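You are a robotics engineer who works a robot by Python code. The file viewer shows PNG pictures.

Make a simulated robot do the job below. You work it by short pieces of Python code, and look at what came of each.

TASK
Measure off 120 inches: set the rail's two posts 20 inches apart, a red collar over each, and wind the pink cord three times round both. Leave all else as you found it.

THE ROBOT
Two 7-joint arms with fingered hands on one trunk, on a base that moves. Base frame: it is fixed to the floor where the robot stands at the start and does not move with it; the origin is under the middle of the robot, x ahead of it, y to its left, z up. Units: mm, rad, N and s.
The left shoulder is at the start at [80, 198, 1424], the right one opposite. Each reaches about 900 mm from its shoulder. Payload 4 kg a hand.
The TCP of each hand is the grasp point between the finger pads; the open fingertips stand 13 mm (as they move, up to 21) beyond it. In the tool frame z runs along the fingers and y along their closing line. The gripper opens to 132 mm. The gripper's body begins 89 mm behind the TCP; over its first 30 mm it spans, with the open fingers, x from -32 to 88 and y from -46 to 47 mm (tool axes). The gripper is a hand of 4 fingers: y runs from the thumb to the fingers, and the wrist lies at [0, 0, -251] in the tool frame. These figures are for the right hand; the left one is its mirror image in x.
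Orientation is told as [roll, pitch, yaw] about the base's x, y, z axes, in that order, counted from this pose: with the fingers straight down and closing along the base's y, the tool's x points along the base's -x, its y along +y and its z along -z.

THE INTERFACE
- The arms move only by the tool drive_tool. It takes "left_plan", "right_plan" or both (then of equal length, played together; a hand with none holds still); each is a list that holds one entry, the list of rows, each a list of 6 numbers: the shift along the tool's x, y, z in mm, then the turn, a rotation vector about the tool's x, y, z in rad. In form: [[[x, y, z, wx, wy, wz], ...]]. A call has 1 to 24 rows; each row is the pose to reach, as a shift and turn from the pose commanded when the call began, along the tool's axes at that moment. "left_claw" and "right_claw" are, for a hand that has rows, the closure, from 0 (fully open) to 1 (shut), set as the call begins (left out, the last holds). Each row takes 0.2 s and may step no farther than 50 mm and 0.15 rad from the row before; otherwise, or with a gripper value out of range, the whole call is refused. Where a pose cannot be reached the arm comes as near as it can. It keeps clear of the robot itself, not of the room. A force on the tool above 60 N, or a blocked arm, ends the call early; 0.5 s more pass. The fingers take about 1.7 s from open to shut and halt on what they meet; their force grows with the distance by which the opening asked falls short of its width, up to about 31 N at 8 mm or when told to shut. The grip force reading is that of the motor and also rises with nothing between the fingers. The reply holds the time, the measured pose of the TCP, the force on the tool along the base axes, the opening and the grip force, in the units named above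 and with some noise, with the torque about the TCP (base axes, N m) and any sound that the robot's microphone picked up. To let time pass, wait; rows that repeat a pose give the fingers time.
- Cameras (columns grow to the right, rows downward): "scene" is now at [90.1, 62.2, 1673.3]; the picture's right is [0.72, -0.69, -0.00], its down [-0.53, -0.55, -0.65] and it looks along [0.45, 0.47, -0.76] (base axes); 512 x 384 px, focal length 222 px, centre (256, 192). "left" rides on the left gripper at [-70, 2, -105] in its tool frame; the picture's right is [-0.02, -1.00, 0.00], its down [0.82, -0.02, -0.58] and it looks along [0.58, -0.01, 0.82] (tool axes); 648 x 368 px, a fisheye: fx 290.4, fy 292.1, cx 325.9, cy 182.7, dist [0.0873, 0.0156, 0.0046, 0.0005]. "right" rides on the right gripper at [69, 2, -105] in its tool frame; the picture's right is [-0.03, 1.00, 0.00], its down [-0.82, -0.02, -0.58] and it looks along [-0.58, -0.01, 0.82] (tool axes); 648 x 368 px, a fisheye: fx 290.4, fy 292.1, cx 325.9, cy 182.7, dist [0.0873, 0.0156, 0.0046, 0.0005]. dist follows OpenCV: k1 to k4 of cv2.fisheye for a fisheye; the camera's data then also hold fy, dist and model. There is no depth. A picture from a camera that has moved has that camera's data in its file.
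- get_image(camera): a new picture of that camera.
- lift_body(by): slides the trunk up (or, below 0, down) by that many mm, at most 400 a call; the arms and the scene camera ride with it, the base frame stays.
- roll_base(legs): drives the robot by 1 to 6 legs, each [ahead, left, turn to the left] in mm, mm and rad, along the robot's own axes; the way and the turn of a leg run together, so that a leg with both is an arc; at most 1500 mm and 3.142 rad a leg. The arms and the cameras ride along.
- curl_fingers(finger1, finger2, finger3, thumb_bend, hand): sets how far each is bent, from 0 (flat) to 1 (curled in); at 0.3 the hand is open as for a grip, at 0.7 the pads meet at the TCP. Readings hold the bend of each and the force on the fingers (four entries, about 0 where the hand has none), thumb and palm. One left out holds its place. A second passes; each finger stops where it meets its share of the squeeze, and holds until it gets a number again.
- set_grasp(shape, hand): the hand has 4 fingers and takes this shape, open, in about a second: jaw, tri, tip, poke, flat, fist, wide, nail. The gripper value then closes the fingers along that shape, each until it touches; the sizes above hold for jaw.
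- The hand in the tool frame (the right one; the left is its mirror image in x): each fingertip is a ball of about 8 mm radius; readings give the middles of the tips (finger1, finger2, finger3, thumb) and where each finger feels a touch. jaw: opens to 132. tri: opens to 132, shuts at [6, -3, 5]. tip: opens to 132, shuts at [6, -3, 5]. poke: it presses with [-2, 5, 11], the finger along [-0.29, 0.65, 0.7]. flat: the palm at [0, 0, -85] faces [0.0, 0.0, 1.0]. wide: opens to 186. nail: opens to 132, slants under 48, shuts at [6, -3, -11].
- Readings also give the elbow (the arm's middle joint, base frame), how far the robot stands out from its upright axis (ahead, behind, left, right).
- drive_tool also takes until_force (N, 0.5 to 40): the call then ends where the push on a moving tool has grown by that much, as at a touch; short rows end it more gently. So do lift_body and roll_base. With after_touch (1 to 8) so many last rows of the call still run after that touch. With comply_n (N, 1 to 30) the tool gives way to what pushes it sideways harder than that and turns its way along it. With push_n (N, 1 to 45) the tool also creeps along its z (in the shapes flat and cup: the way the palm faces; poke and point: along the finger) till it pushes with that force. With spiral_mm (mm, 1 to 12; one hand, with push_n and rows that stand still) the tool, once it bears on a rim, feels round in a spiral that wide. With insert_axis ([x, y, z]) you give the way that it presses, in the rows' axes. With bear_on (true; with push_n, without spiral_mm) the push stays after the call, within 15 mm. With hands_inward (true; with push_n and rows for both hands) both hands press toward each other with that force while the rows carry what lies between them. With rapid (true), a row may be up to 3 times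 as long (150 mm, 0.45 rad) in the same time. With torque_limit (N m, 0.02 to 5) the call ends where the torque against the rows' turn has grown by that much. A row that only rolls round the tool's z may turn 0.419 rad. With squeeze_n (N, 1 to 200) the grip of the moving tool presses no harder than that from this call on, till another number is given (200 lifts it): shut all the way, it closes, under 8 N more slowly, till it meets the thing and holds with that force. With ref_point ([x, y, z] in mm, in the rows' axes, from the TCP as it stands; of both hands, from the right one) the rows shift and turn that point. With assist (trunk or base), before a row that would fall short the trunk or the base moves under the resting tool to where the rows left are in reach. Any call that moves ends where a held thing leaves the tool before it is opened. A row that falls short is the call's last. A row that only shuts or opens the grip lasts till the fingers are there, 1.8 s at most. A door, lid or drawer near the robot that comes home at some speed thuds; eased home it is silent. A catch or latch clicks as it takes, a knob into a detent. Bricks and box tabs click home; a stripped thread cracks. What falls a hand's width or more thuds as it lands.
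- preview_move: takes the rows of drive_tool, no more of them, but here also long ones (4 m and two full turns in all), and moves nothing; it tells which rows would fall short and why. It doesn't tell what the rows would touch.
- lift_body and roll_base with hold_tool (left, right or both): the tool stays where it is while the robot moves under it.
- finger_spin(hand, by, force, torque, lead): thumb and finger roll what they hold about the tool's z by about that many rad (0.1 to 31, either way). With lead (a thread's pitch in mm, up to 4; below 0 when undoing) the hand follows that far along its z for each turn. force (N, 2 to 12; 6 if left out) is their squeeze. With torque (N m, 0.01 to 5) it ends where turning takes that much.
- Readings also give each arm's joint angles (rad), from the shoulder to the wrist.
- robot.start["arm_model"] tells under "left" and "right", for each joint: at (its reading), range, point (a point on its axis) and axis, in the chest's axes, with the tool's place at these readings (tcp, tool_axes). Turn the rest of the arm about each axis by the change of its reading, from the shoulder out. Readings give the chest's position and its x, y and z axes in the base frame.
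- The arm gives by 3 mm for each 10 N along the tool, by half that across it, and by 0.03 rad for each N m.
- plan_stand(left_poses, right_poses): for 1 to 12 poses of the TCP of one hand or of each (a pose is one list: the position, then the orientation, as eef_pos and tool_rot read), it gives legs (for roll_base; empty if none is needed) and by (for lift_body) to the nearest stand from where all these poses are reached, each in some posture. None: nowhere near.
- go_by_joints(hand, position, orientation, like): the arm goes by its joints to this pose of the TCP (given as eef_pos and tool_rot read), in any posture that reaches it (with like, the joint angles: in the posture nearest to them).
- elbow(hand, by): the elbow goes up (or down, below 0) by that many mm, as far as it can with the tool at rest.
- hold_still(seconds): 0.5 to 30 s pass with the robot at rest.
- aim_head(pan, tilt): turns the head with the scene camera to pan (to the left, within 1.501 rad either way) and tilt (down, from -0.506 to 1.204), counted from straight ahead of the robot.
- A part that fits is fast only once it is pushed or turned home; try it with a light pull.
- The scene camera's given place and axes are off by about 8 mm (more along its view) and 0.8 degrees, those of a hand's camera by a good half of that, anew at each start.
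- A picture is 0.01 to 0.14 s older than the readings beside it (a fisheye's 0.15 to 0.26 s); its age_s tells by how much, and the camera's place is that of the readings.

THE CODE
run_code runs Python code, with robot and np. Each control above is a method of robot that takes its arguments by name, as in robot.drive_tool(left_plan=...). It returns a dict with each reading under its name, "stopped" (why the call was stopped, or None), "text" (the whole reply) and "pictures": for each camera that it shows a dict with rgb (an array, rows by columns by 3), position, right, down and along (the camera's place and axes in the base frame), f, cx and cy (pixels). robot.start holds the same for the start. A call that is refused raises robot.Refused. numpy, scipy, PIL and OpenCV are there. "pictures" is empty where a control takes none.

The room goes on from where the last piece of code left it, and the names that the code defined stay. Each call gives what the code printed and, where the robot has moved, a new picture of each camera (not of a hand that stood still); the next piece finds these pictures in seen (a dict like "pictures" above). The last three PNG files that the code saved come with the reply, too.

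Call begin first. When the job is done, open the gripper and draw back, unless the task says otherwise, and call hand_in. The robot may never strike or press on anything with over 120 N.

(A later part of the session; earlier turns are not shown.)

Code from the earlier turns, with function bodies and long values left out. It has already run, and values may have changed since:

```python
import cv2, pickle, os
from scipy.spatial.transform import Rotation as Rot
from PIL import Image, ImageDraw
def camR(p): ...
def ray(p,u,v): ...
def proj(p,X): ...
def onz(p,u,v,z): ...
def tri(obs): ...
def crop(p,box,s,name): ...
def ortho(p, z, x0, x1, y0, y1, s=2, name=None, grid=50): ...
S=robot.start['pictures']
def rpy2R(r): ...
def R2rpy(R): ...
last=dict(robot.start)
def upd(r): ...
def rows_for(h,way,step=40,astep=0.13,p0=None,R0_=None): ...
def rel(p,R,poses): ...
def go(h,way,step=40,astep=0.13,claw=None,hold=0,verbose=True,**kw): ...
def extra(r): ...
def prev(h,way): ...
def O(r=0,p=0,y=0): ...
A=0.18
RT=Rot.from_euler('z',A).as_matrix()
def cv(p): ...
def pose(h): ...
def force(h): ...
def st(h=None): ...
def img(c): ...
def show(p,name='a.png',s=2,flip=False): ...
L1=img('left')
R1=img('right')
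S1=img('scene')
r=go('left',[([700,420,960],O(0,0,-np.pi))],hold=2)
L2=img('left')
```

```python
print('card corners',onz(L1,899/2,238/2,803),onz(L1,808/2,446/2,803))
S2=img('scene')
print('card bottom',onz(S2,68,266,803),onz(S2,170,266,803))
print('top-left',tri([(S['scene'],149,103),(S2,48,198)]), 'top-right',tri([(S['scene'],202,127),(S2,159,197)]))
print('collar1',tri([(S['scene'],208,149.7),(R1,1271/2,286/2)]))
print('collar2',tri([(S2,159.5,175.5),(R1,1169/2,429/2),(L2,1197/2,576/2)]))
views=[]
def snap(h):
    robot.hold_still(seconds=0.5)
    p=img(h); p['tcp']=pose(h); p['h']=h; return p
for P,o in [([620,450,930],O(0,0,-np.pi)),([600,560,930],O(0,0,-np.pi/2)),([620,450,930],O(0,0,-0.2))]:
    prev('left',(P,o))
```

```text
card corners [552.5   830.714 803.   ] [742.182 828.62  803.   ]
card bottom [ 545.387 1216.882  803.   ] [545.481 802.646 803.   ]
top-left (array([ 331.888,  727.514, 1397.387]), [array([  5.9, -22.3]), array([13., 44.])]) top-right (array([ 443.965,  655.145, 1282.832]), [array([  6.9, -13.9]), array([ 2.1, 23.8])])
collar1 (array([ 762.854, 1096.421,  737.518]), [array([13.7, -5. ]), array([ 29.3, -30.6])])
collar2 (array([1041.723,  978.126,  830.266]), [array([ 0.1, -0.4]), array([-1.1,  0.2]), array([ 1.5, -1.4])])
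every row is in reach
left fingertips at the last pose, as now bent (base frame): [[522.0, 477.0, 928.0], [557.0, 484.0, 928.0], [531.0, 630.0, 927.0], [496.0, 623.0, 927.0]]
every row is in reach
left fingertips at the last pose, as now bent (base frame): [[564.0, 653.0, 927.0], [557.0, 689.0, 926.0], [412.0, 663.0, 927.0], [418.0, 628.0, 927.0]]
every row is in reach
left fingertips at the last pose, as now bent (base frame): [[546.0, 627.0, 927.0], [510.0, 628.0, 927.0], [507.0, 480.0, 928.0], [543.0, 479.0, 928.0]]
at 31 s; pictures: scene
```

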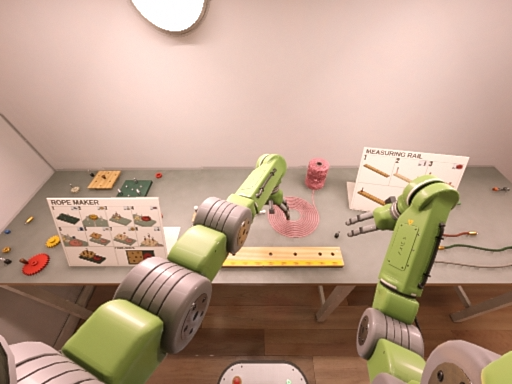

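```python
S0=cv(S['scene'])
print('top-left',tri([(S0,149,103),(S2,48,198)]), 'top-right',tri([(S0,202,127),(S2,159,197)]))
print('collar1',tri([(S0,208,149.7),(R1,1271/2,286/2)]))
print('collar2',tri([(S0,228,124),(S2,159.5,175.5),(R1,1169/2,429/2),(L2,1197/2,576/2)]))
def snap(h,t=0.5):
    upd(robot.hold_still(seconds=t))
    p=img(h); p['tcp']=pose(h); p['h']=h; return p
for P,o in [([600,450,930],O(0,0,-np.pi)),([560,350,960],O(0,0,-np.pi+0.3)),([600,400,920],O(0,0,-np.pi/2)),([620,450,930],O(0,0,-0.2)),([600,560,960],O(0,0,-0.0)),([600,600,940],O(0,0,-np.pi/2)),([570,600,950],O(0,0,-np.pi))]:
    go('left',(P,o),hold=2,verbose=False); views.append(snap('left'))
def sheet(ps,name='a.png',cols=2):
    a=[p['rgb'] if isinstance(p,dict) else p for p in ps]
    while len(a)%cols: a.append(np.zeros_like(a[0]))
    Image.fromarray(np.vstack([np.hstack(a[i:i+cols]) for i in range(0,len(a),cols)])).save(name)
sheet(views)
```

```text
top-left (array([ 706.261, 1224.284, 1046.081]), [array([-0.3,  0.4]), array([ 0.3, -0.8])]) top-right (array([ 707.944,  811.908, 1049.725]), [array([-0.3,  0.5]), array([ 0.2, -0.8])])
collar1 (array([759.669, 865.488, 851.355]), [array([-0.2,  0.3]), array([-0.4,  1.1])])
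collar2 (array([1043.458,  973.705,  831.433]), [array([-1.8,  0.3]), array([ 0.9, -0.7]), array([-2.4,  1.1]), array([-0.1, -0.2])])
left T pos [594.9 557.6 960.2] rot [-0.002 -0.003  0.001] F [-0.2  0.1 -0.5] w 131.9 gf 0.1 ff [0.0, 0.0, 0.1, 0.0, 0.0, 0.0]
  err 5.6 mm 0.004 rad ["left joints allow a turn about the tool's z of: [5.585, -0.524]"]
left T pos [605.7 600.8 940.7] rot [-0.     0.001 -1.573] F [-0.2  0.   0.5] w 131.9 gf 0.0 ff [0.1, 0.0, 0.1, 0.0, 0.0, 0.1]
  err 5.8 mm 0.002 rad ["left joints allow a turn about the tool's z of: [4.014, -2.269]"]
at 52 s; pictures: scene, left, a.png
```

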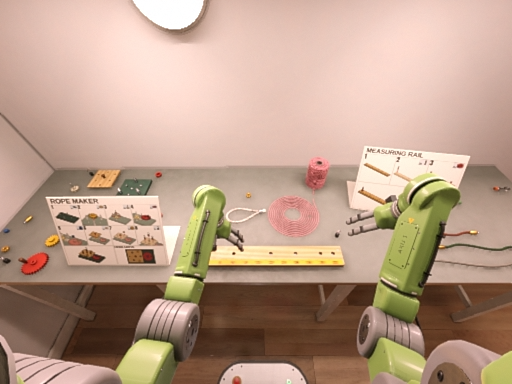

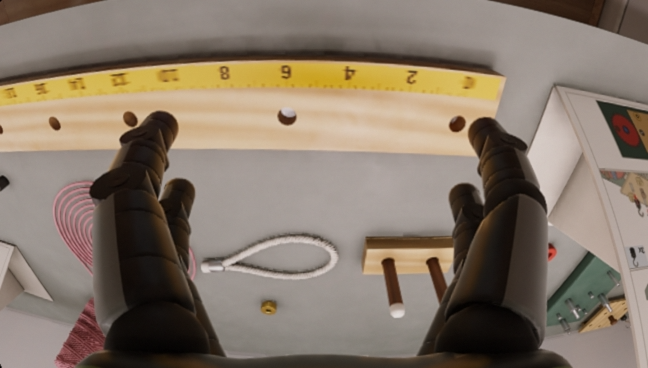

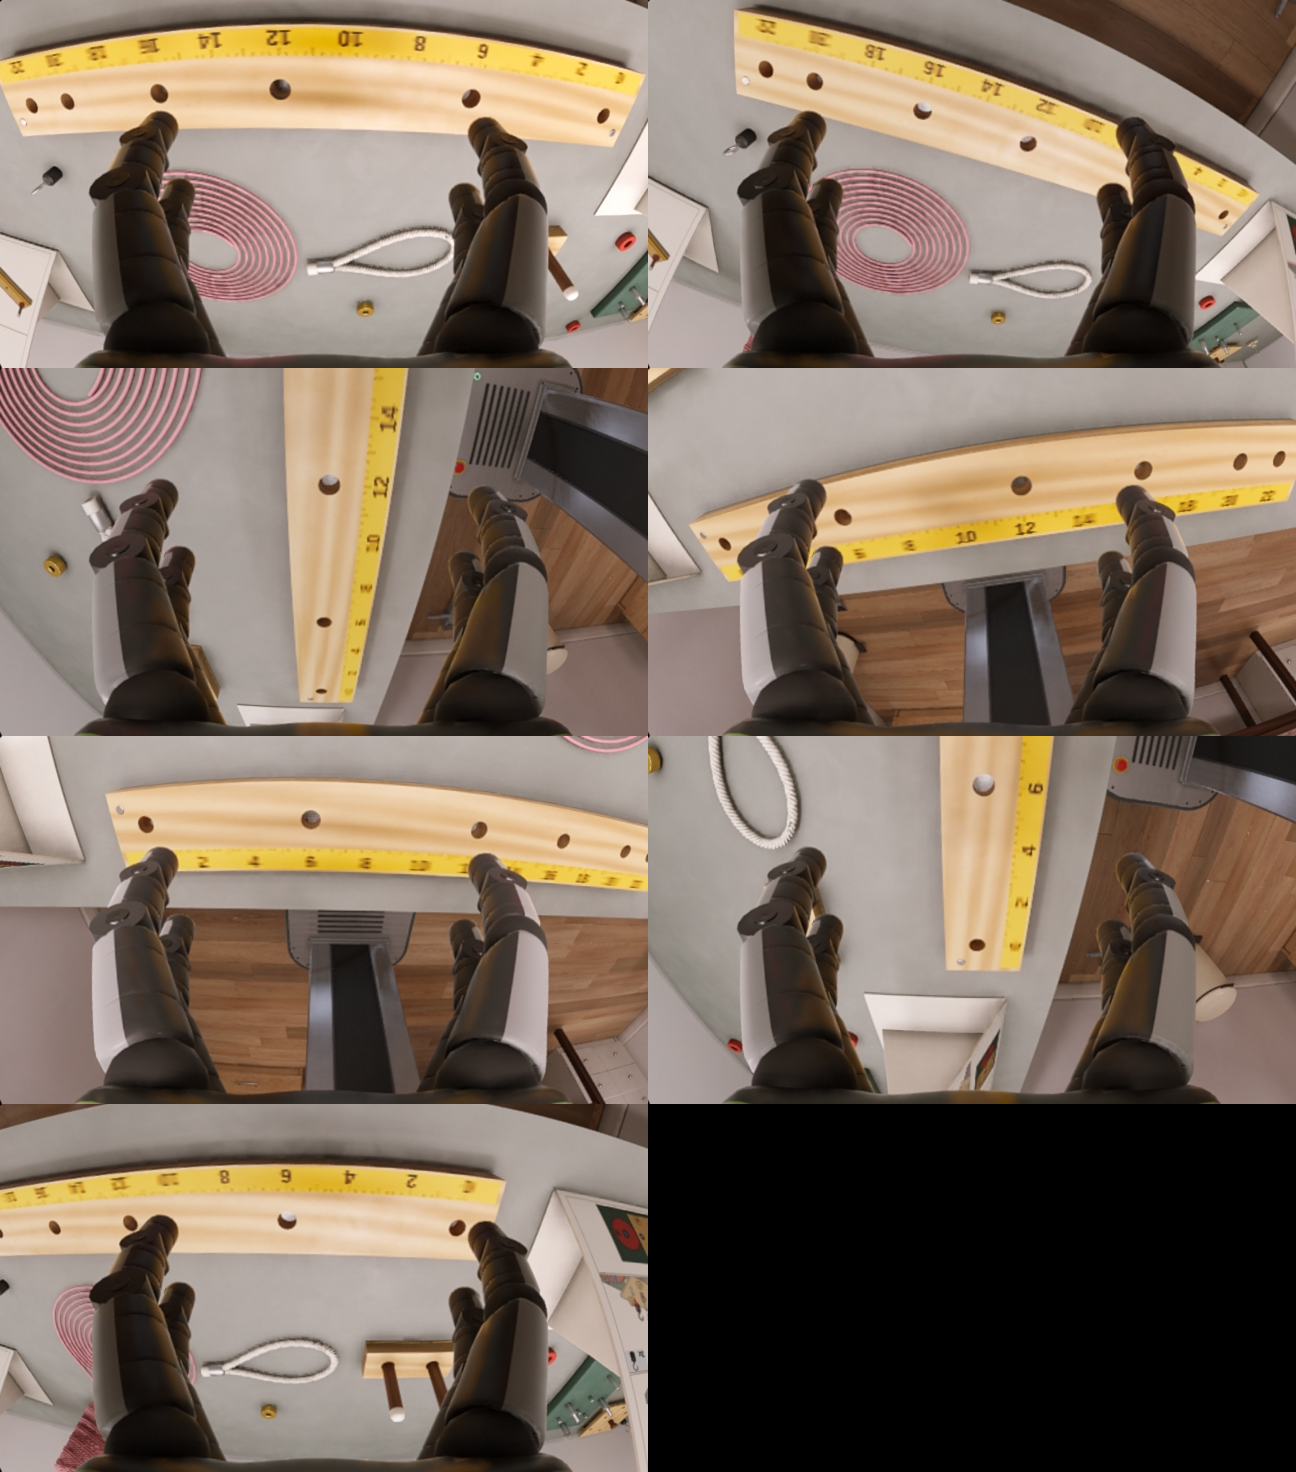

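```python
from scipy import ndimage as ndi
from scipy.optimize import least_squares
inch=[0,6,12,16,20,22]
H0=np.array([[593+0.2*i,718-25.4*i,825] for i in inch])
def patch(p,X,r=20,s=4):
    g=np.arange(-r,r+1e-6,1/s); U,V=np.meshgrid(g,g,indexing='ij')
    P=np.stack([X[0]-U,X[1]-V,np.full_like(U,X[2])],-1)
    uv=proj(p,P).astype(np.float32)
    return cv2.remap(p['rgb'],uv[...,0],uv[...,1],cv2.INTER_CUBIC),P,uv
def findhole(p,X,rr=(6,9.5)):
    im,P,uv=patch(p,X)
    if uv[...,0].min()<0 or uv[...,1].min()<0 or uv[...,0].max()>647 or uv[...,1].max()>367: return None,im
    f=im.astype(float); w=f[...,0]*1.0+ (f[...,0]-f[...,2])*1.0
    ref=np.percentile(w,70); lo=np.percentile(w,3)
    m=w<(ref+lo)/2+0.1*(ref-lo)
    m=ndi.binary_fill_holes(ndi.binary_closing(m,iterations=3))
    lab,n=ndi.label(m); best=None
    for i in range(1,n+1):
        mm=lab==i; a=mm.sum()/16; rad=np.sqrt(a/np.pi)
        if mm[0].any() or mm[-1].any() or mm[:,0].any() or mm[:,-1].any(): continue
        if rr[0]<rad<rr[1]:
            cs,_=cv2.findContours(mm.astype(np.uint8),cv2.RETR_EXTERNAL,cv2.CHAIN_APPROX_NONE)
            (cx,cy),(a1,a2),_=cv2.fitEllipse(cv2.convexHull(cs[0]))
            if max(a1,a2)/min(a1,a2)>1.3: continue
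            c=np.array([X[0]+20-cy/4,X[1]+20-cx/4,X[2]]); best=(proj(p,c),rad,c)
            im=im.copy(); cv2.circle(im,(int(cx),int(cy)),int(rad*4),(0,0,255),1)
    return best,im
obs=[];tiles=[]
for vi,p in enumerate(views):
    row=[]
    for hi,X in enumerate(H0):
        b,im=findhole(p,X); row.append(im)
        if b: obs.append((vi,hi,b[0])); print(vi,hi,b[2].round(1),round(b[1],1))
    tiles.append(np.hstack(row))
Image.fromarray(np.vstack(tiles)).save('a.png')
```

```text
0 0 [595.2 713.9 825. ] 7.9
0 1 [595.1 564.1 825. ] 8.0
0 2 [595.1 413.7 825. ] 8.1
0 3 [595.2 313.4 825. ] 7.8
0 4 [595.3 212.6 825. ] 7.8
0 5 [595.3 162.2 825. ] 7.8
1 0 [595.1 712.2 825. ] 7.8
1 2 [595.  412.2 825. ] 7.9
1 3 [595.1 311.5 825. ] 7.7
1 4 [594.7 210.8 825. ] 7.9
1 5 [594.7 160.2 825. ] 7.9
2 0 [600.  714.1 825. ] 7.7
2 1 [599.1 564.1 825. ] 7.9
2 2 [598.3 413.8 825. ] 8.1
3 0 [598.4 721.4 825. ] 7.6
3 1 [598.2 569.5 825. ] 8.0
3 2 [598.  418.4 825. ] 8.0
3 3 [597.8 318.1 825. ] 7.6
3 4 [597.5 218.4 825. ] 8.0
4 0 [597.5 721.6 825. ] 8.0
4 1 [597.4 570.6 825. ] 8.0
4 2 [597.3 420.2 825. ] 8.1
4 3 [597.2 320.2 825. ] 8.0
5 0 [599.4 718.8 825. ] 7.9
5 1 [599.1 568.1 825. ] 8.1
6 0 [594.9 717.9 825. ] 7.8
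6 1 [595.1 567.  825. ] 7.5
6 2 [595.2 416.2 825. ] 7.1
6 3 [594.9 315.  825. ] 7.8
at 52 s; pictures: a.png
```

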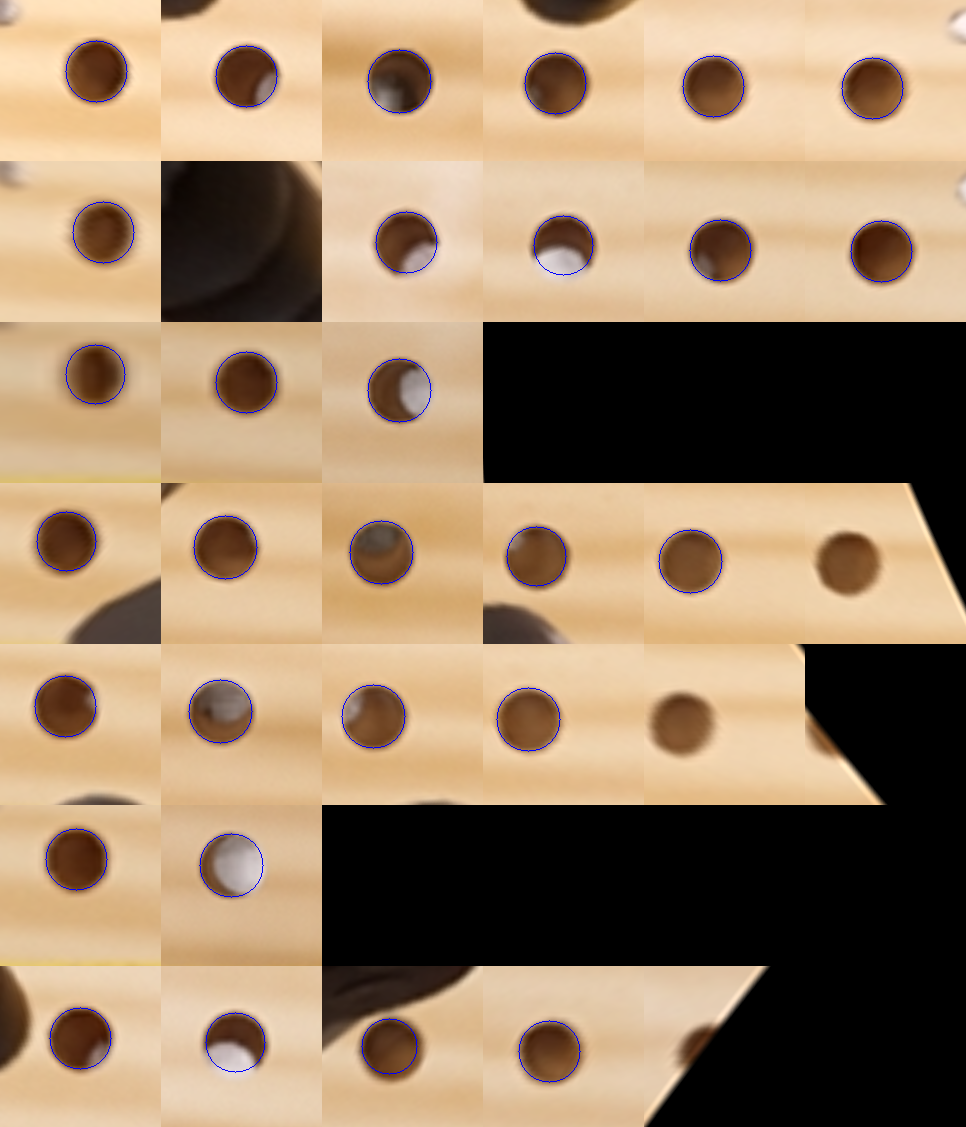

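```python
def corr(p,x):
    q=dict(p); R=camR(p); q['position']=p['position']+R@x[:3]
    R2=R@Rot.from_rotvec(x[3:6]).as_matrix(); q['right'],q['down'],q['along']=R2.T
    return q
def holes(y): return np.array([[y[0]+25.4*i*np.sin(y[3]),y[1]-25.4*i*np.cos(y[3]),y[2]] for i in inch])
def res(x):
    Hh=holes(x[6:]); out=[]
    for vi,hi,uv in obs: out+=list(proj(corr(views[vi],x),Hh[hi])-uv)
    out+=list(x[:3]/5*0.7)+list(x[3:6]/0.008*0.7)
    return np.array(out)
sol=least_squares(res,np.r_[np.zeros(6),596,717,823,0]); print(sol.x, np.sqrt(np.mean(sol.fun**2)))
J=sol.jac; print('sd',np.sqrt(np.diag(np.linalg.inv(J.T@J)))*np.sqrt(np.mean(sol.fun**2)))
print(sol.fun[:-6].reshape(-1,2).round(1).T)
CAL={'left':sol.x[:6]}; HH=holes(sol.x[6:]); print(HH)
```

```text
[  1.925  -0.048  -0.2    -0.002   0.001   0.002 596.953 720.777 822.698  -0.003] 0.39694621077785675
sd [0.262 1.642 2.303 0.002 0.001 0.001 0.208 0.085 2.813 0.001]
[[ 0.2  0.3  0.3 -0.1 -0.3 -0.4 -0.1  0.3  0.6  0.6  0.7  0.7  0.3 -0.3  0.7  0.3 -0.2 -0.2  0.1 -0.3 -0.1  0.1  0.1  0.1  0.1 -1.2 -0.9 -0.9 -0.4]
 [ 0.2  0.1 -0.1 -0.3 -0.5 -0.5  0.1  0.3  0.2  0.5  0.5  0.1  0.3  1.  -0.1 -0.   0.  -0.1 -0.3 -0.2 -0.1 -0.1 -0.  -0.6 -0.6  0.3  0.  -0.1  0.1]]
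[[596.953 720.777 822.698]
 [596.489 568.377 822.698]
 [596.024 415.978 822.698]
 [595.715 314.378 822.698]
 [595.405 212.779 822.698]
 [595.251 161.979 822.698]]
at 52 s; pictures: none, as the robot has not moved
```

```python
def img(c):
    r=robot.get_image(camera=c); upd(r); p=cv(r['pictures'][c])
    p['raw']={k:p[k] for k in ('position','right','down','along')}
    return corr(p,CAL[c]) if c in CAL else p
def claw(h,c,n=1,**kw):
    r=upd(robot.drive_tool(**{h+'_plan':[[[0]*6]*n],h+'_claw':c},**kw)); return r
def tips(h):
    p,R=pose(h); return np.array(last[h+'_fingertips'])@R.T+p
def settle(h,P,R=None,tol=0.8,n=3,**kw):
    for i in range(n):
        p,Rc=pose(h)
        if R is None: R=Rc
        if np.linalg.norm(p-P)<tol and np.linalg.norm(Rot.from_matrix(Rc.T@R).as_rotvec())<0.008: break
        r=go(h,(P,R),hold=2,verbose=False,**kw)
        if r['stopped']: break
go('left',([640,600,1000],O(0,0,-np.pi)),hold=2,verbose=False)
ims=[]
for shp in ['tri','tip','nail']:
    upd(robot.set_grasp(shape=shp,hand='left'))
    print(shp,last['left_grip_width'],last['left_fingertips'])
    for c in [0.5,0.7,0.85,1.0]:
        claw('left',c); print(' ',c,last['left_grip_width'],last['left_fingertips'],last['left_bend'])
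        if c in(0.7,1.0): ims.append(img('left'))
sheet(ims)
```

```text
tri 131.9 [[-18.3, 74.1, 5.6], [17.5, 74.7, 4.8], [17.8, -74.6, 4.9], [-17.9, -73.8, 4.2]]
  0.5 65.2 [[-18.2, 39.8, 4.6], [18.0, 39.8, 5.3], [18.4, -40.2, 5.3], [-18.2, -41.2, 5.1]] [0.5, 0.5, 0.51, 0.5]
  0.7 34.9 [[-18.6, 21.3, 2.6], [18.1, 21.6, 2.9], [17.2, -21.1, 2.9], [-17.9, -23.2, 3.5]] [0.63, 0.63, 0.63, 0.59]
  0.85 17.1 [[-18.0, 15.6, 4.8], [18.8, 16.0, 5.0], [17.6, -15.7, 5.2], [-18.3, -17.6, 4.3]] [0.65, 0.65, 0.65, 0.65]
  1.0 0.0 [[-17.4, 4.9, 4.6], [17.8, 5.4, 3.7], [17.5, -4.8, 4.0], [-17.6, -4.7, 4.3]] [0.72, 0.71, 0.72, 0.71]
tip 124.1 [[-18.3, 68.4, 7.5], [17.9, 65.0, 8.9], [17.3, -69.9, 7.0], [-17.9, -69.7, 6.9]]
  0.5 65.7 [[-18.6, 40.4, 5.0], [18.0, 39.7, 4.9], [18.7, -41.4, 5.6], [-18.4, -41.2, 4.8]] [0.51, 0.5, 0.5, 0.5]
  0.7 39.7 [[-18.2, 27.4, 4.0], [18.2, 27.3, 5.2], [17.9, -27.0, 4.9], [-18.2, -28.5, 4.9]] [0.58, 0.58, 0.58, 0.58]
  0.85 17.9 [[-17.8, 15.1, 4.9], [18.0, 14.9, 5.3], [18.6, -16.0, 4.8], [-18.4, -17.3, 4.8]] [0.66, 0.66, 0.66, 0.64]
  1.0 0.1 [[-18.1, 5.4, 6.0], [18.3, 7.1, 4.7], [18.1, -5.8, 5.1], [-17.9, -6.4, 5.9]] [0.7, 0.7, 0.71, 0.7]
nail 121.1 [[-17.9, 69.7, 7.9], [18.2, 72.4, 5.9], [18.6, -69.3, 7.3], [-18.3, -68.4, 7.1]]
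  0.5 66.4 [[-17.1, 38.3, 1.2], [17.3, 37.6, 1.6], [17.5, -38.0, 2.5], [-17.6, -40.2, 2.0]] [0.53, 0.53, 0.53, 0.45]
  0.7 38.3 [[-18.1, 28.9, -11.0], [18.2, 28.2, -10.7], [17.3, -28.0, -10.1], [-19.1, -28.3, -12.1]] [0.62, 0.62, 0.63, 0.46]
  0.85 18.4 [[-17.3, 16.0, -11.4], [18.1, 16.7, -11.3], [18.2, -15.1, -11.5], [-18.2, -18.0, -11.4]] [0.71, 0.71, 0.71, 0.54]
  1.0 0.0 [[-18.6, 5.3, -11.2], [18.5, 5.8, -11.8], [17.9, -6.0, -9.8], [-18.7, -6.6, -10.7]] [0.76, 0.75, 0.75, 0.85]
at 74 s; pictures: scene, left, a.png
```

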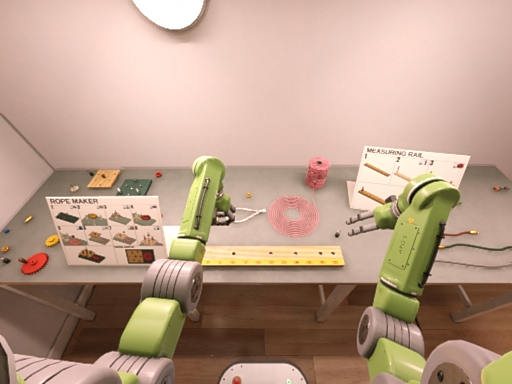

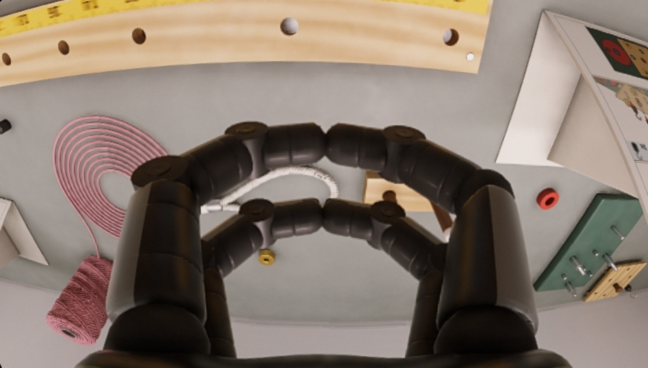

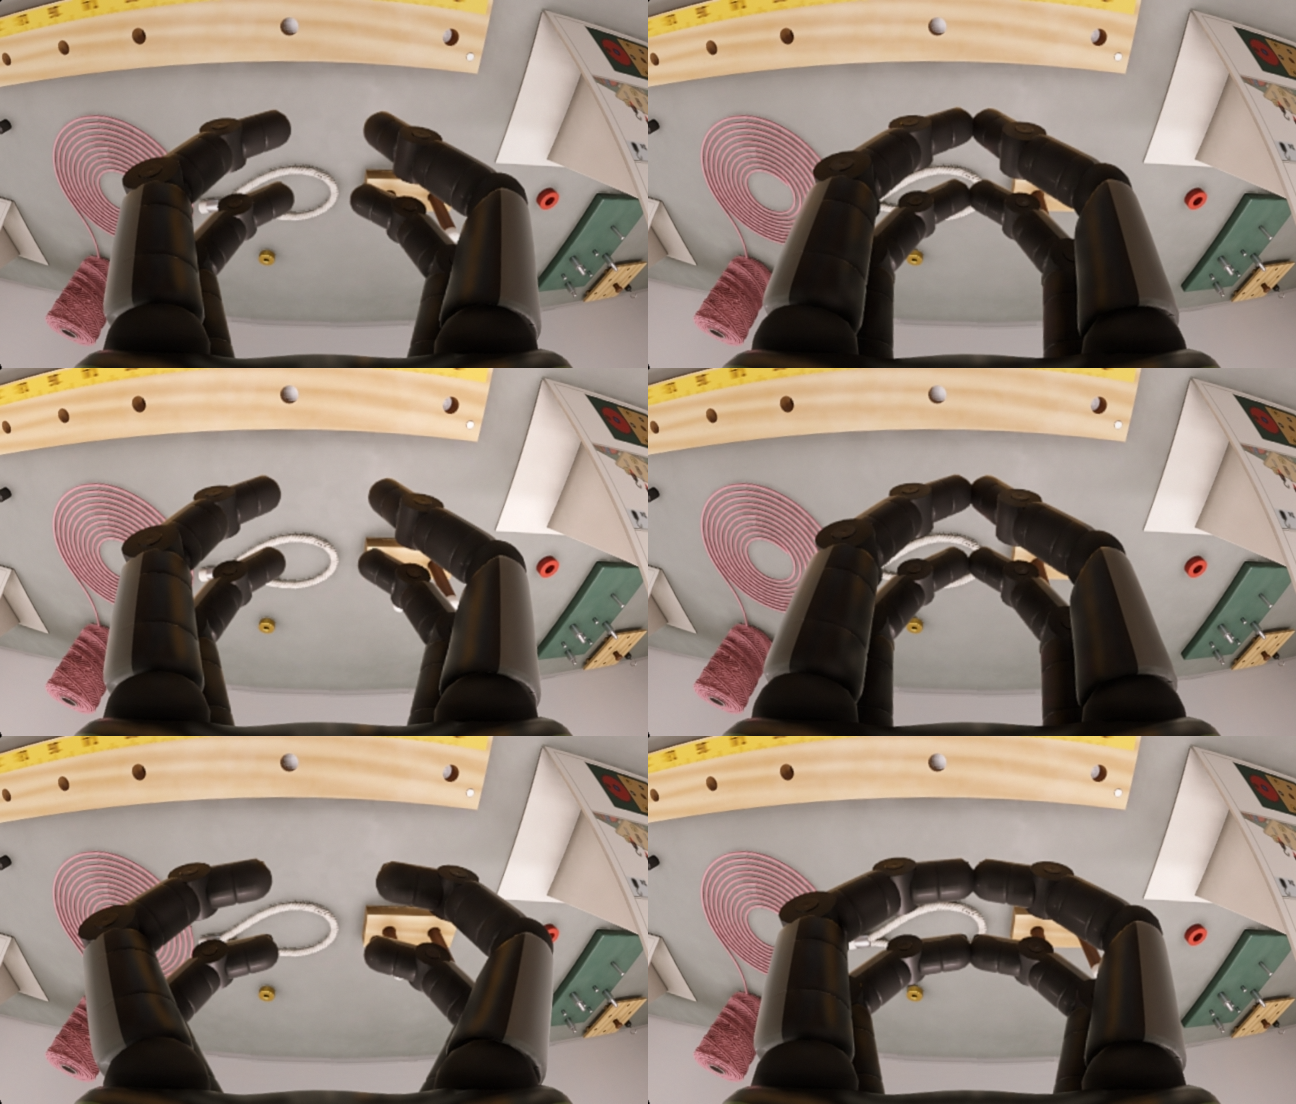

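```python
upd(robot.set_grasp(shape='jaw',hand='left'))
pv=[]
for P,o in [([720,700,960],O(0,0,-np.pi)),([785,640,950],O(0,0,-np.pi/2)),([785,703,935],O(0,0,-np.pi/2))]:
    go('left',(P,o),hold=2,verbose=False); pv.append(snap('left'))
st('left'); print(last['left_elbow'])
for i,p in enumerate(pv): show(p,'abc'[i]+'.png')
```

```text
left T pos [754.3 665.1 957. ] rot [ 0.002  0.009 -2.296] F [-0.2  0.  -0.1] w 131.8 gf 0.1 ff [0.0, 0.1, 0.0, 0.0, 0.0, 0.0]
  err 40.3 mm 0.725 rad ['left hand out of reach, approached as far as the arm can: row 8 (row 8: the arm is stretched; short by 9.0 mm and 0.122 rad)', "left joints allow a turn about the tool's z of: [2.618, -3.142]"]
left T pos [757.  669.7 953.8] rot [ 0.001  0.01  -2.219] F [-0.1 -0.4  0.9] w 131.8 gf 0.0 ff [0.1, 0.0, 0.0, 0.1, 0.1, 0.0]
  err 47.4 mm 0.648 rad ['left hand out of reach, approached as far as the arm can: row 1 (row 1: the arm is stretched; short by 4.0 mm and 0.035 rad)', "left joints allow a turn about the tool's z of: [2.793, -3.142]"]
left T pos [757.  669.8 953.4] rot [ 0.     0.008 -2.221] F [ 0.3 -0.4 -0.3] w 131.8 gf 0.0 ff [0.1, 0.0, 0.0, 0.0, 0.0, 0.0]
[333.8, 728.8, 1298.8]
at 81 s; pictures: scene, left, a.png, b.png, c.png
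```

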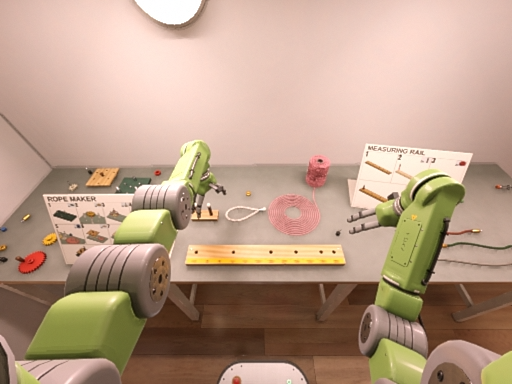

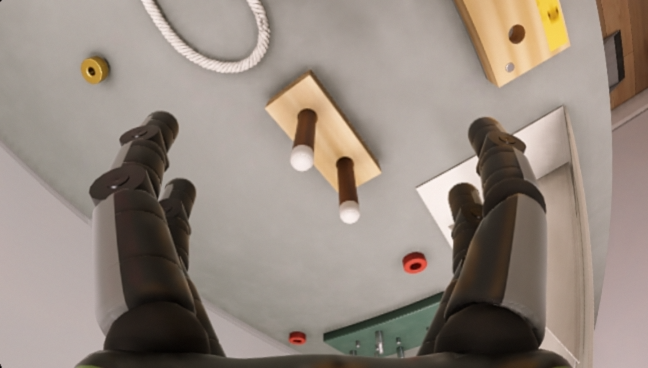

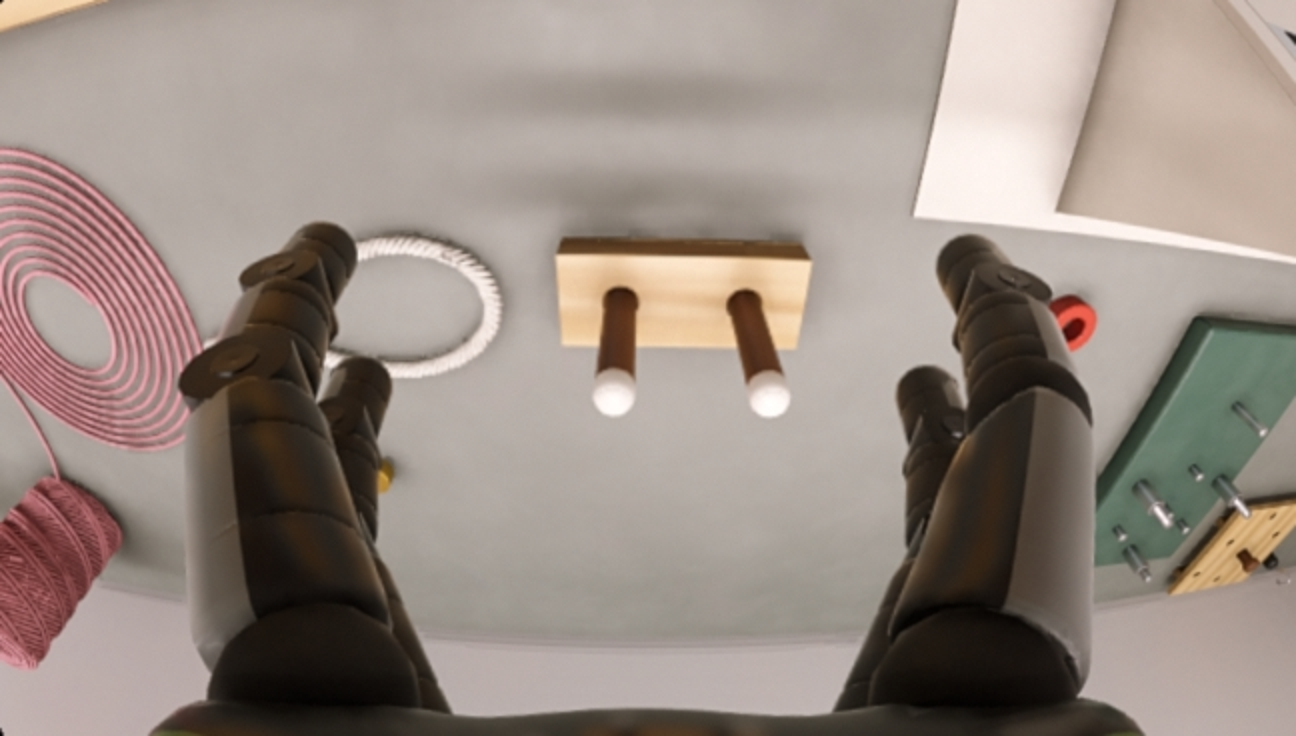

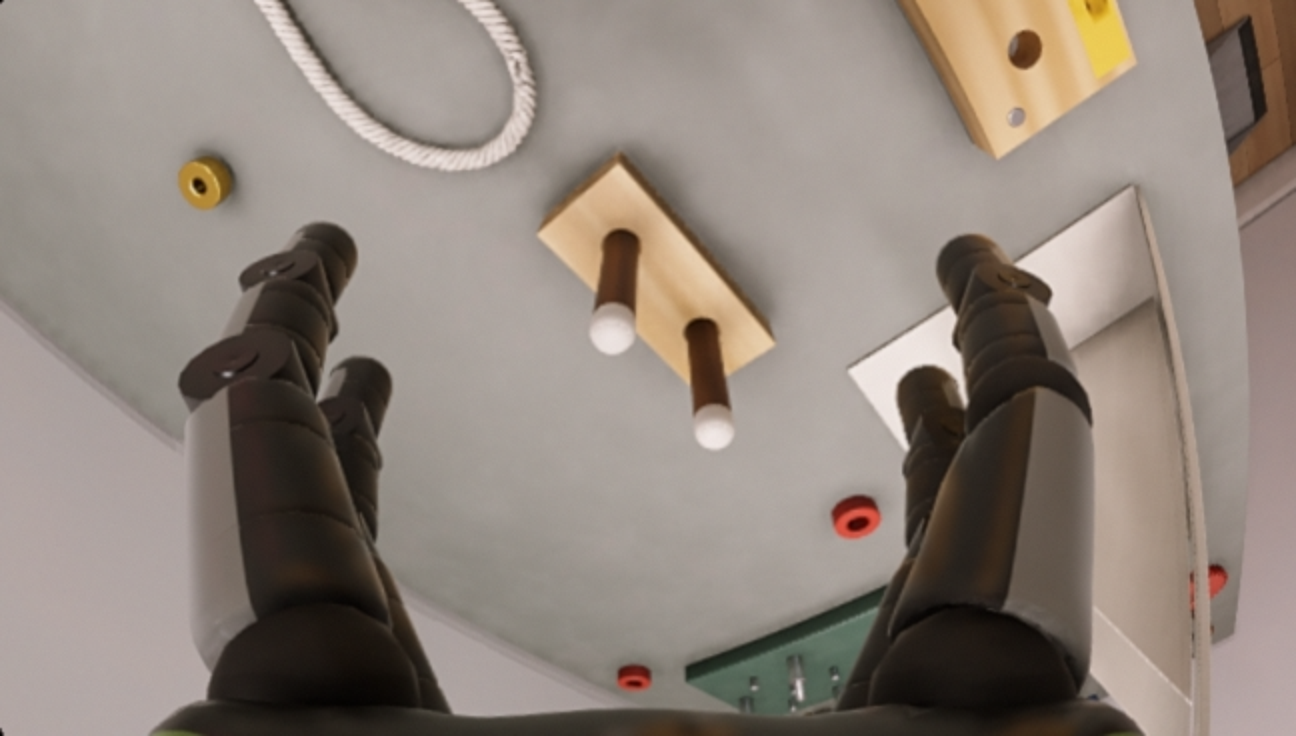

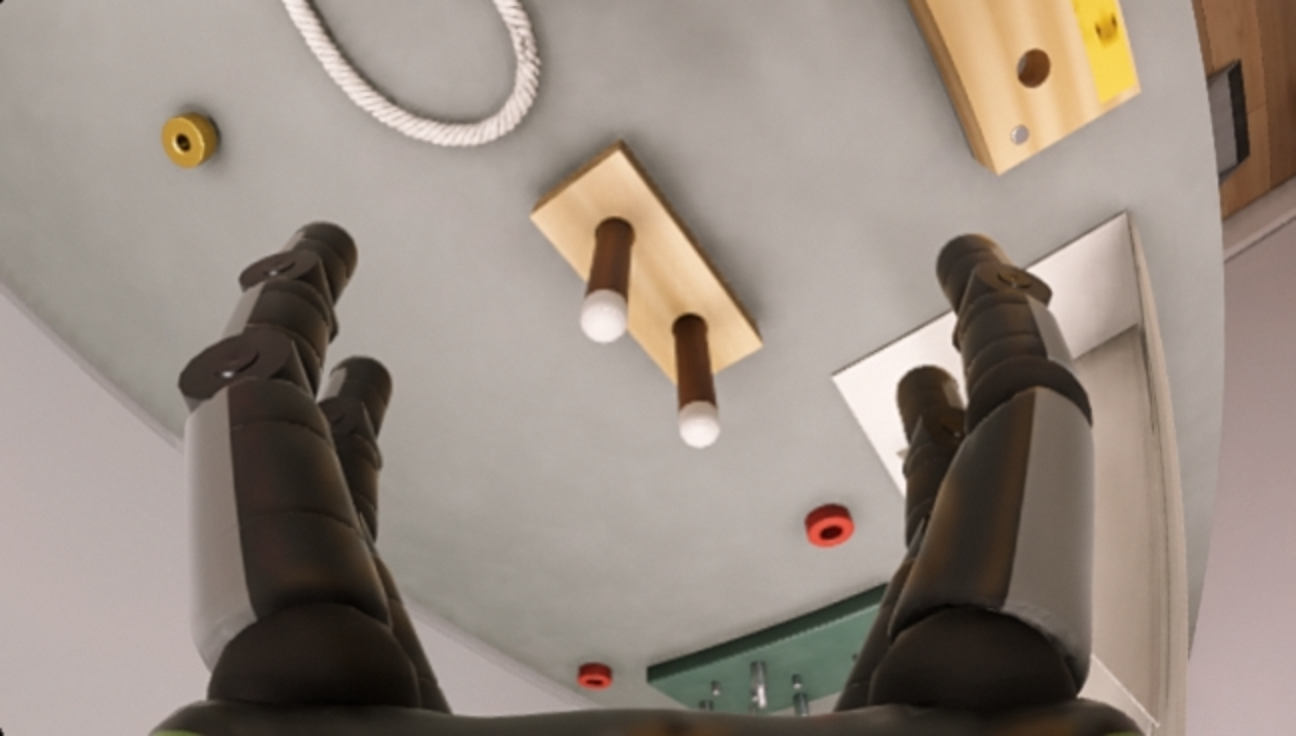

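```python
print('A top',tri([(pv[0],614/2,395/2),(pv[1],612/2,331/2),(pv[2],603/2,318/2),(views[6],397,310)]))
print('B top',tri([(pv[0],769/2,396/2),(pv[1],713/2,428/2),(pv[2],699/2,426/2),(views[0],570,293)]))
print('block corner',tri([(pv[0],557/2,254/2),(pv[1],618/2,159/2),(pv[2],617/2,147/2)]))
print('block corner',tri([(pv[0],563/2,345/2),(pv[1],538/2,235/2),(pv[2],530/2,214/2)]))
print('block corner',tri([(pv[0],812/2,261/2),(pv[1],774/2,344/2),(pv[2],761/2,346/2)]))
print('col1',tri([(pv[0],1075/2,325/2),(pv[1],856/2,521/2),(pv[2],830/2,530/2),(views[0],626,243)]))
print('col2',tri([(pv[1],634/2,681/2),(pv[2],595/2,679/2),(views[0],573,328),(L2,1197/2,578/2)]))
print('cardplate',tri([(pv[0],915/2,216/2),(pv[1],849/2,369/2),(pv[2],833/2,376/2)]))
for uv in [(320,320),(193,316),(262,362),(220,380),(305,380)]: print(uv,onz(S2,*uv,0),onz(S2,*uv,250))
print(RT.T@np.r_[last['robot x, y, heading'][:2],0])
```

```text
A top (array([788.859, 686.832, 888.844]), [array([ 0.3, -1.3]), array([-1.6, -1.2]), array([-0.6, -0.2]), array([1.3, 0.9])])
B top (array([790.229, 747.942, 887.13 ]), [array([ 1. , -1.1]), array([-1.9, -0.9]), array([-1.6, -0.6]), array([1.9, 0.4])])
block corner (array([763.025, 656.739, 818.357]), [array([-0.6, -0.9]), array([-0.9,  0.7]), array([0.6, 0.5])])
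block corner (array([810.95 , 657.204, 822.528]), [array([-0.3, -0.4]), array([-0.7, -0.8]), array([0.5, 1.5])])
block corner (array([764.031, 776.255, 820.467]), [array([ 0., -0.]), array([-0.5, -0.1]), array([0.5, 0.1])])
col1 (array([804.841, 957.276, 802.626]), [array([-0.6,  0.4]), array([-0.8, -0.3]), array([-0.8, -0.2]), array([ 1.9, -0.5])])
col2 (array([1099.374, 1046.861,  802.065]), [array([-0.7, -0.4]), array([-0.5,  0. ]), array([ 1.2, -0.2]), array([-0.2, -0.1])])
cardplate (array([744.137, 830.748, 803.227]), [array([-0.4, -0.8]), array([-0.6,  0.2]), array([0.3, 0.6])])
(320, 320) [510.625  27.471  -0.   ] [461.322  90.753 250.   ]
(193, 316) [534.063 879.76    0.   ] [481.27  816.138 250.   ]
(262, 362) [287.328 418.355   0.   ] [271.273 423.435 250.   ]
(220, 380) [204.508 662.163   0.   ] [200.785 630.941 250.   ]
(305, 380) [204.836 171.673   0.   ] [201.064 213.483 250.   ]
[ 61.442 452.714   0.   ]
at 81 s; pictures: none, as the robot has not moved
```

```python
def basepose():
    b=last['robot x, y, heading']; return np.r_[(RT.T@np.r_[b[:2],0])[:2],b[2]-A]
go('left',([680,640,980],O(0,0,-np.pi/2)),hold=1,verbose=False)
r=upd(robot.roll_base(legs=[[140,0,0]])); print(basepose(),r['stopped'],last['chest position'],last['trunk travel left (down, up)'])
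go('left',([789,703,940],O(0,0,-np.pi/2)),hold=2,claw=0.6)
settle('left',np.array([789,703,940.]),O(0,0,-np.pi/2))
a=snap('left'); st('left'); show(a); print(last['left_elbow'])
```

```text
[198.057 456.111   0.006] None [127.9, 484.8, 1432.5] [-842.0, -2.0]
left T pos [790.  702.6 938.8] rot [-0.002  0.001 -1.569] F [ 0.2 -0.6  0.1] w 51.2 gf 0.1 ff [0.1, 0.0, 0.1, 0.0, 0.1, 0.0]
  err 1.6 mm 0.003 rad ["left joints allow a turn about the tool's z of: [3.665, -2.443]"]
left T pos [787.2 704.1 940.3] rot [-0.004  0.001 -1.566] F [-0.1  0.4 -0.1] w 52.4 gf 0.2 ff [0.1, 0.1, 0.0, 0.1, 0.0, 0.1]
[352.7, 747.4, 1196.8]
at 89 s; pictures: scene, right, left, a.png
```

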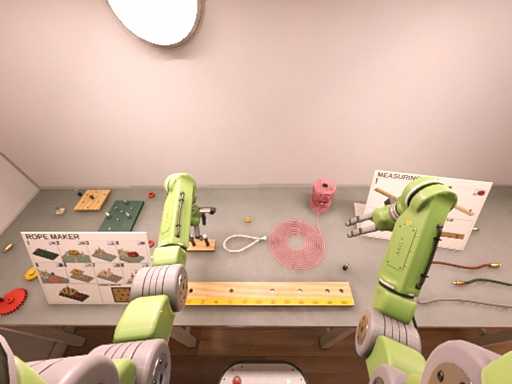

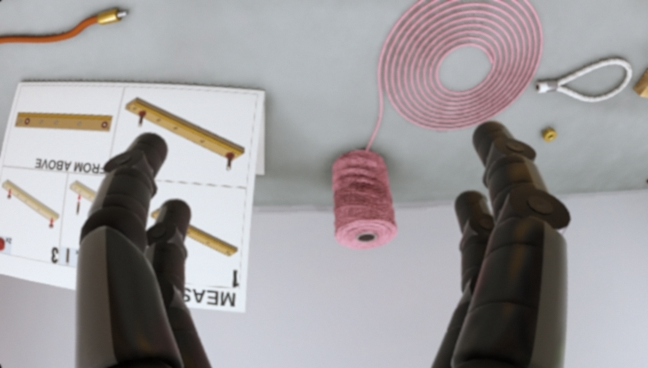

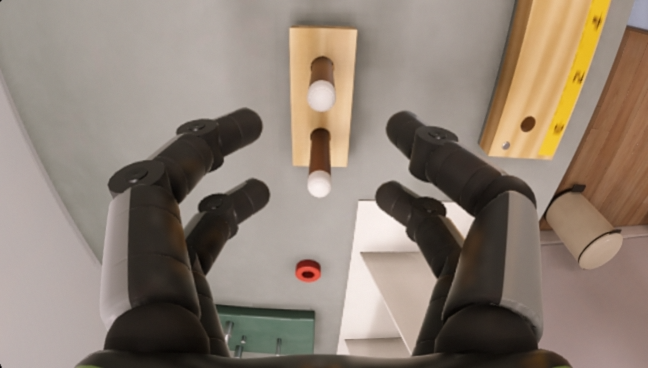

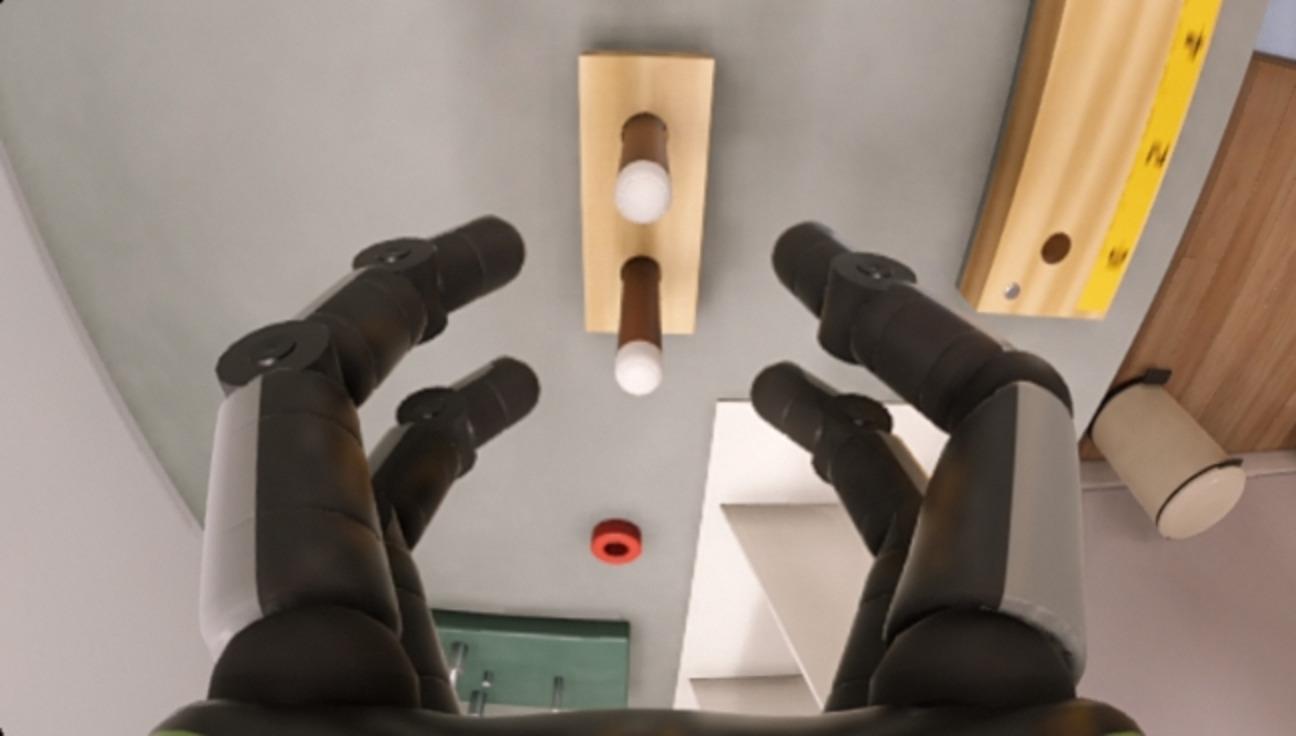

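```python
for i in range(3):
    upd(robot.hold_still(seconds=0.5)); print(pose('left')[0].round(1))
print(onz(a,643/2,194/2,888),onz(a,638/2,370/2,888),onz(a,1056/2,247/2,822.7),onz(a,580/2,55/2,820))
go('left',([789,703,915],O(0,0,-np.pi/2)),step=15,hold=2)
for i in range(3):
    upd(robot.hold_still(seconds=0.5)); print(pose('left')[0].round(1))
b=snap('left'); show(b)
print(proj(b,tips('left')))
```

```text
[787.1 704.2 940.3]
[787.1 704.2 940.3]
[787.1 704.2 940.3]
[788.23  686.322 888.   ] [788.772 746.782 888.   ] [596.35  719.899 822.7  ] [812.331 655.677 820.   ]
left T pos [788.7 701.7 915.6] rot [ 0.001 -0.003 -1.576] F [-0.5 -0.4  0.1] w 52.4 gf 0.1 ff [0.0, 0.0, 0.0, 0.0, 0.0, 0.0]
  err 1.4 mm 0.006 rad ["left joints allow a turn about the tool's z of: [3.491, -2.443]"]
[788.9 701.9 915.6]
[788.7 701.8 915.7]
[788.7 701.8 915.7]
[[237.979 133.996]
 [249.429 200.797]
 [387.461 202.004]
 [403.738 133.842]]
at 94 s; pictures: scene, left, a.png
```

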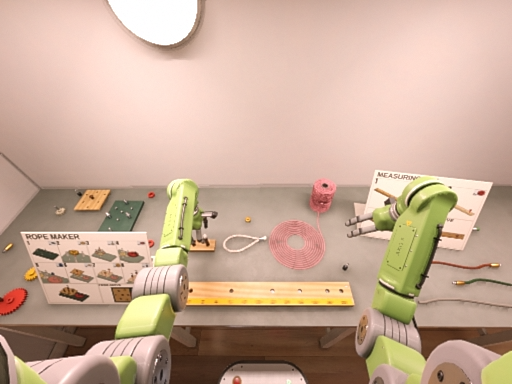

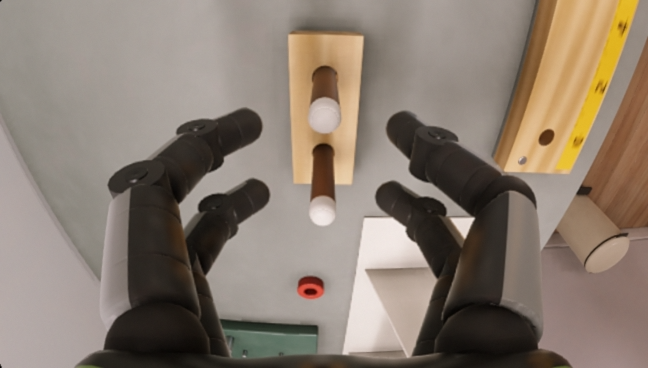

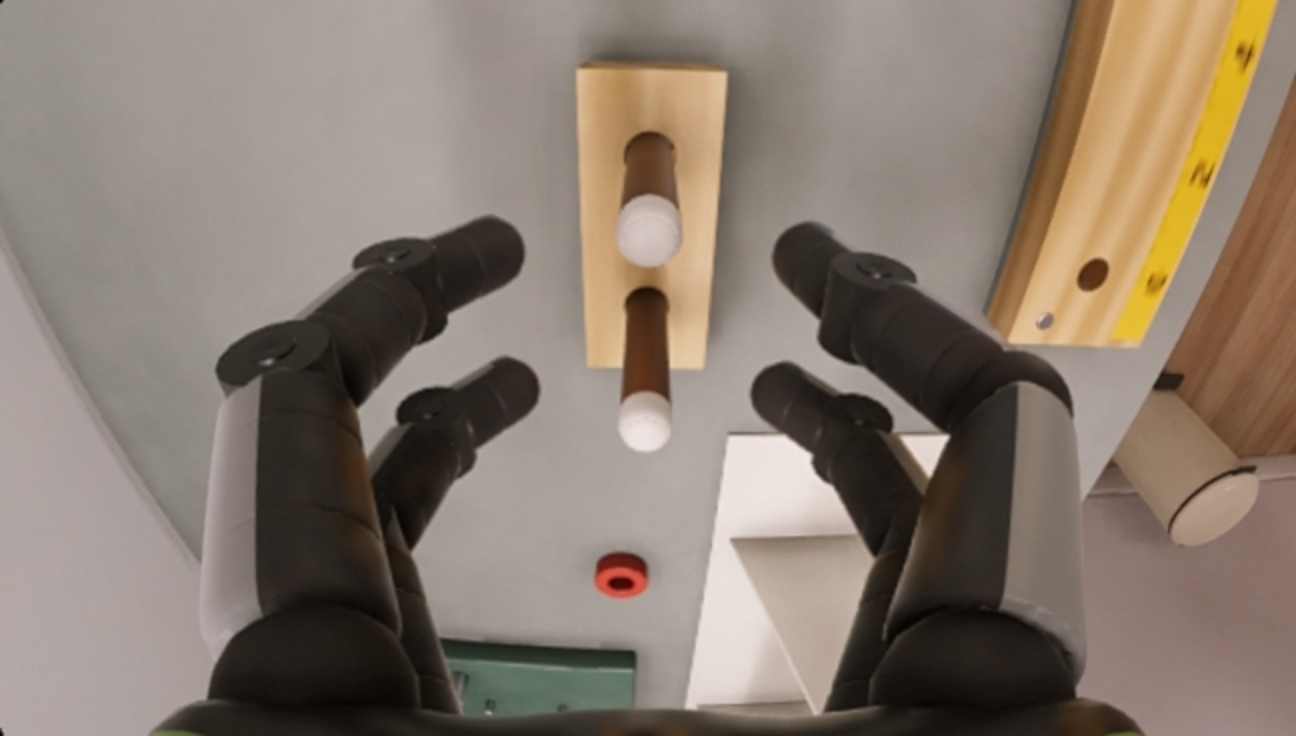

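```python
print(onz(b,650/2,235/2,888),onz(b,645/2,425/2,888),onz(b,650/2,155/2,820),onz(b,647/2,305/2,820))
print(tri([(a,643/2,194/2),(b,650/2,235/2),(pv[0],614/2,395/2)]))
Rg=O(0,0,-np.pi/2)
go('left',([788.3,704.3,874],Rg),step=10,hold=2,claw=0.68,until_force=5)
c=snap('left'); show(c); print(tips('left'))
```

```text
[786.454 686.604 888.   ] [786.987 746.933 888.   ] [786.628 685.122 820.   ] [786.842 744.447 820.   ]
(array([787.602, 685.815, 891.114]), [array([1.1, 1. ]), array([-2.4,  1. ]), array([-1.2, -0.8])])
left T pos [789.1 703.9 875.3] rot [ 0.    -0.001 -1.57 ] F [-0.2 -0.9 -0.3] w 41.6 gf 0.0 ff [0.0, 0.0, 0.1, 0.0, 0.0, 0.0]
  err 1.6 mm 0.001 rad ["left joints allow a turn about the tool's z of: [3.491, -2.618]"]
[[818.365 685.526 870.418]
 [817.037 721.324 869.783]
 [759.936 721.679 870.282]
 [759.465 685.879 870.518]]
at 97 s; pictures: scene, left, a.png
```

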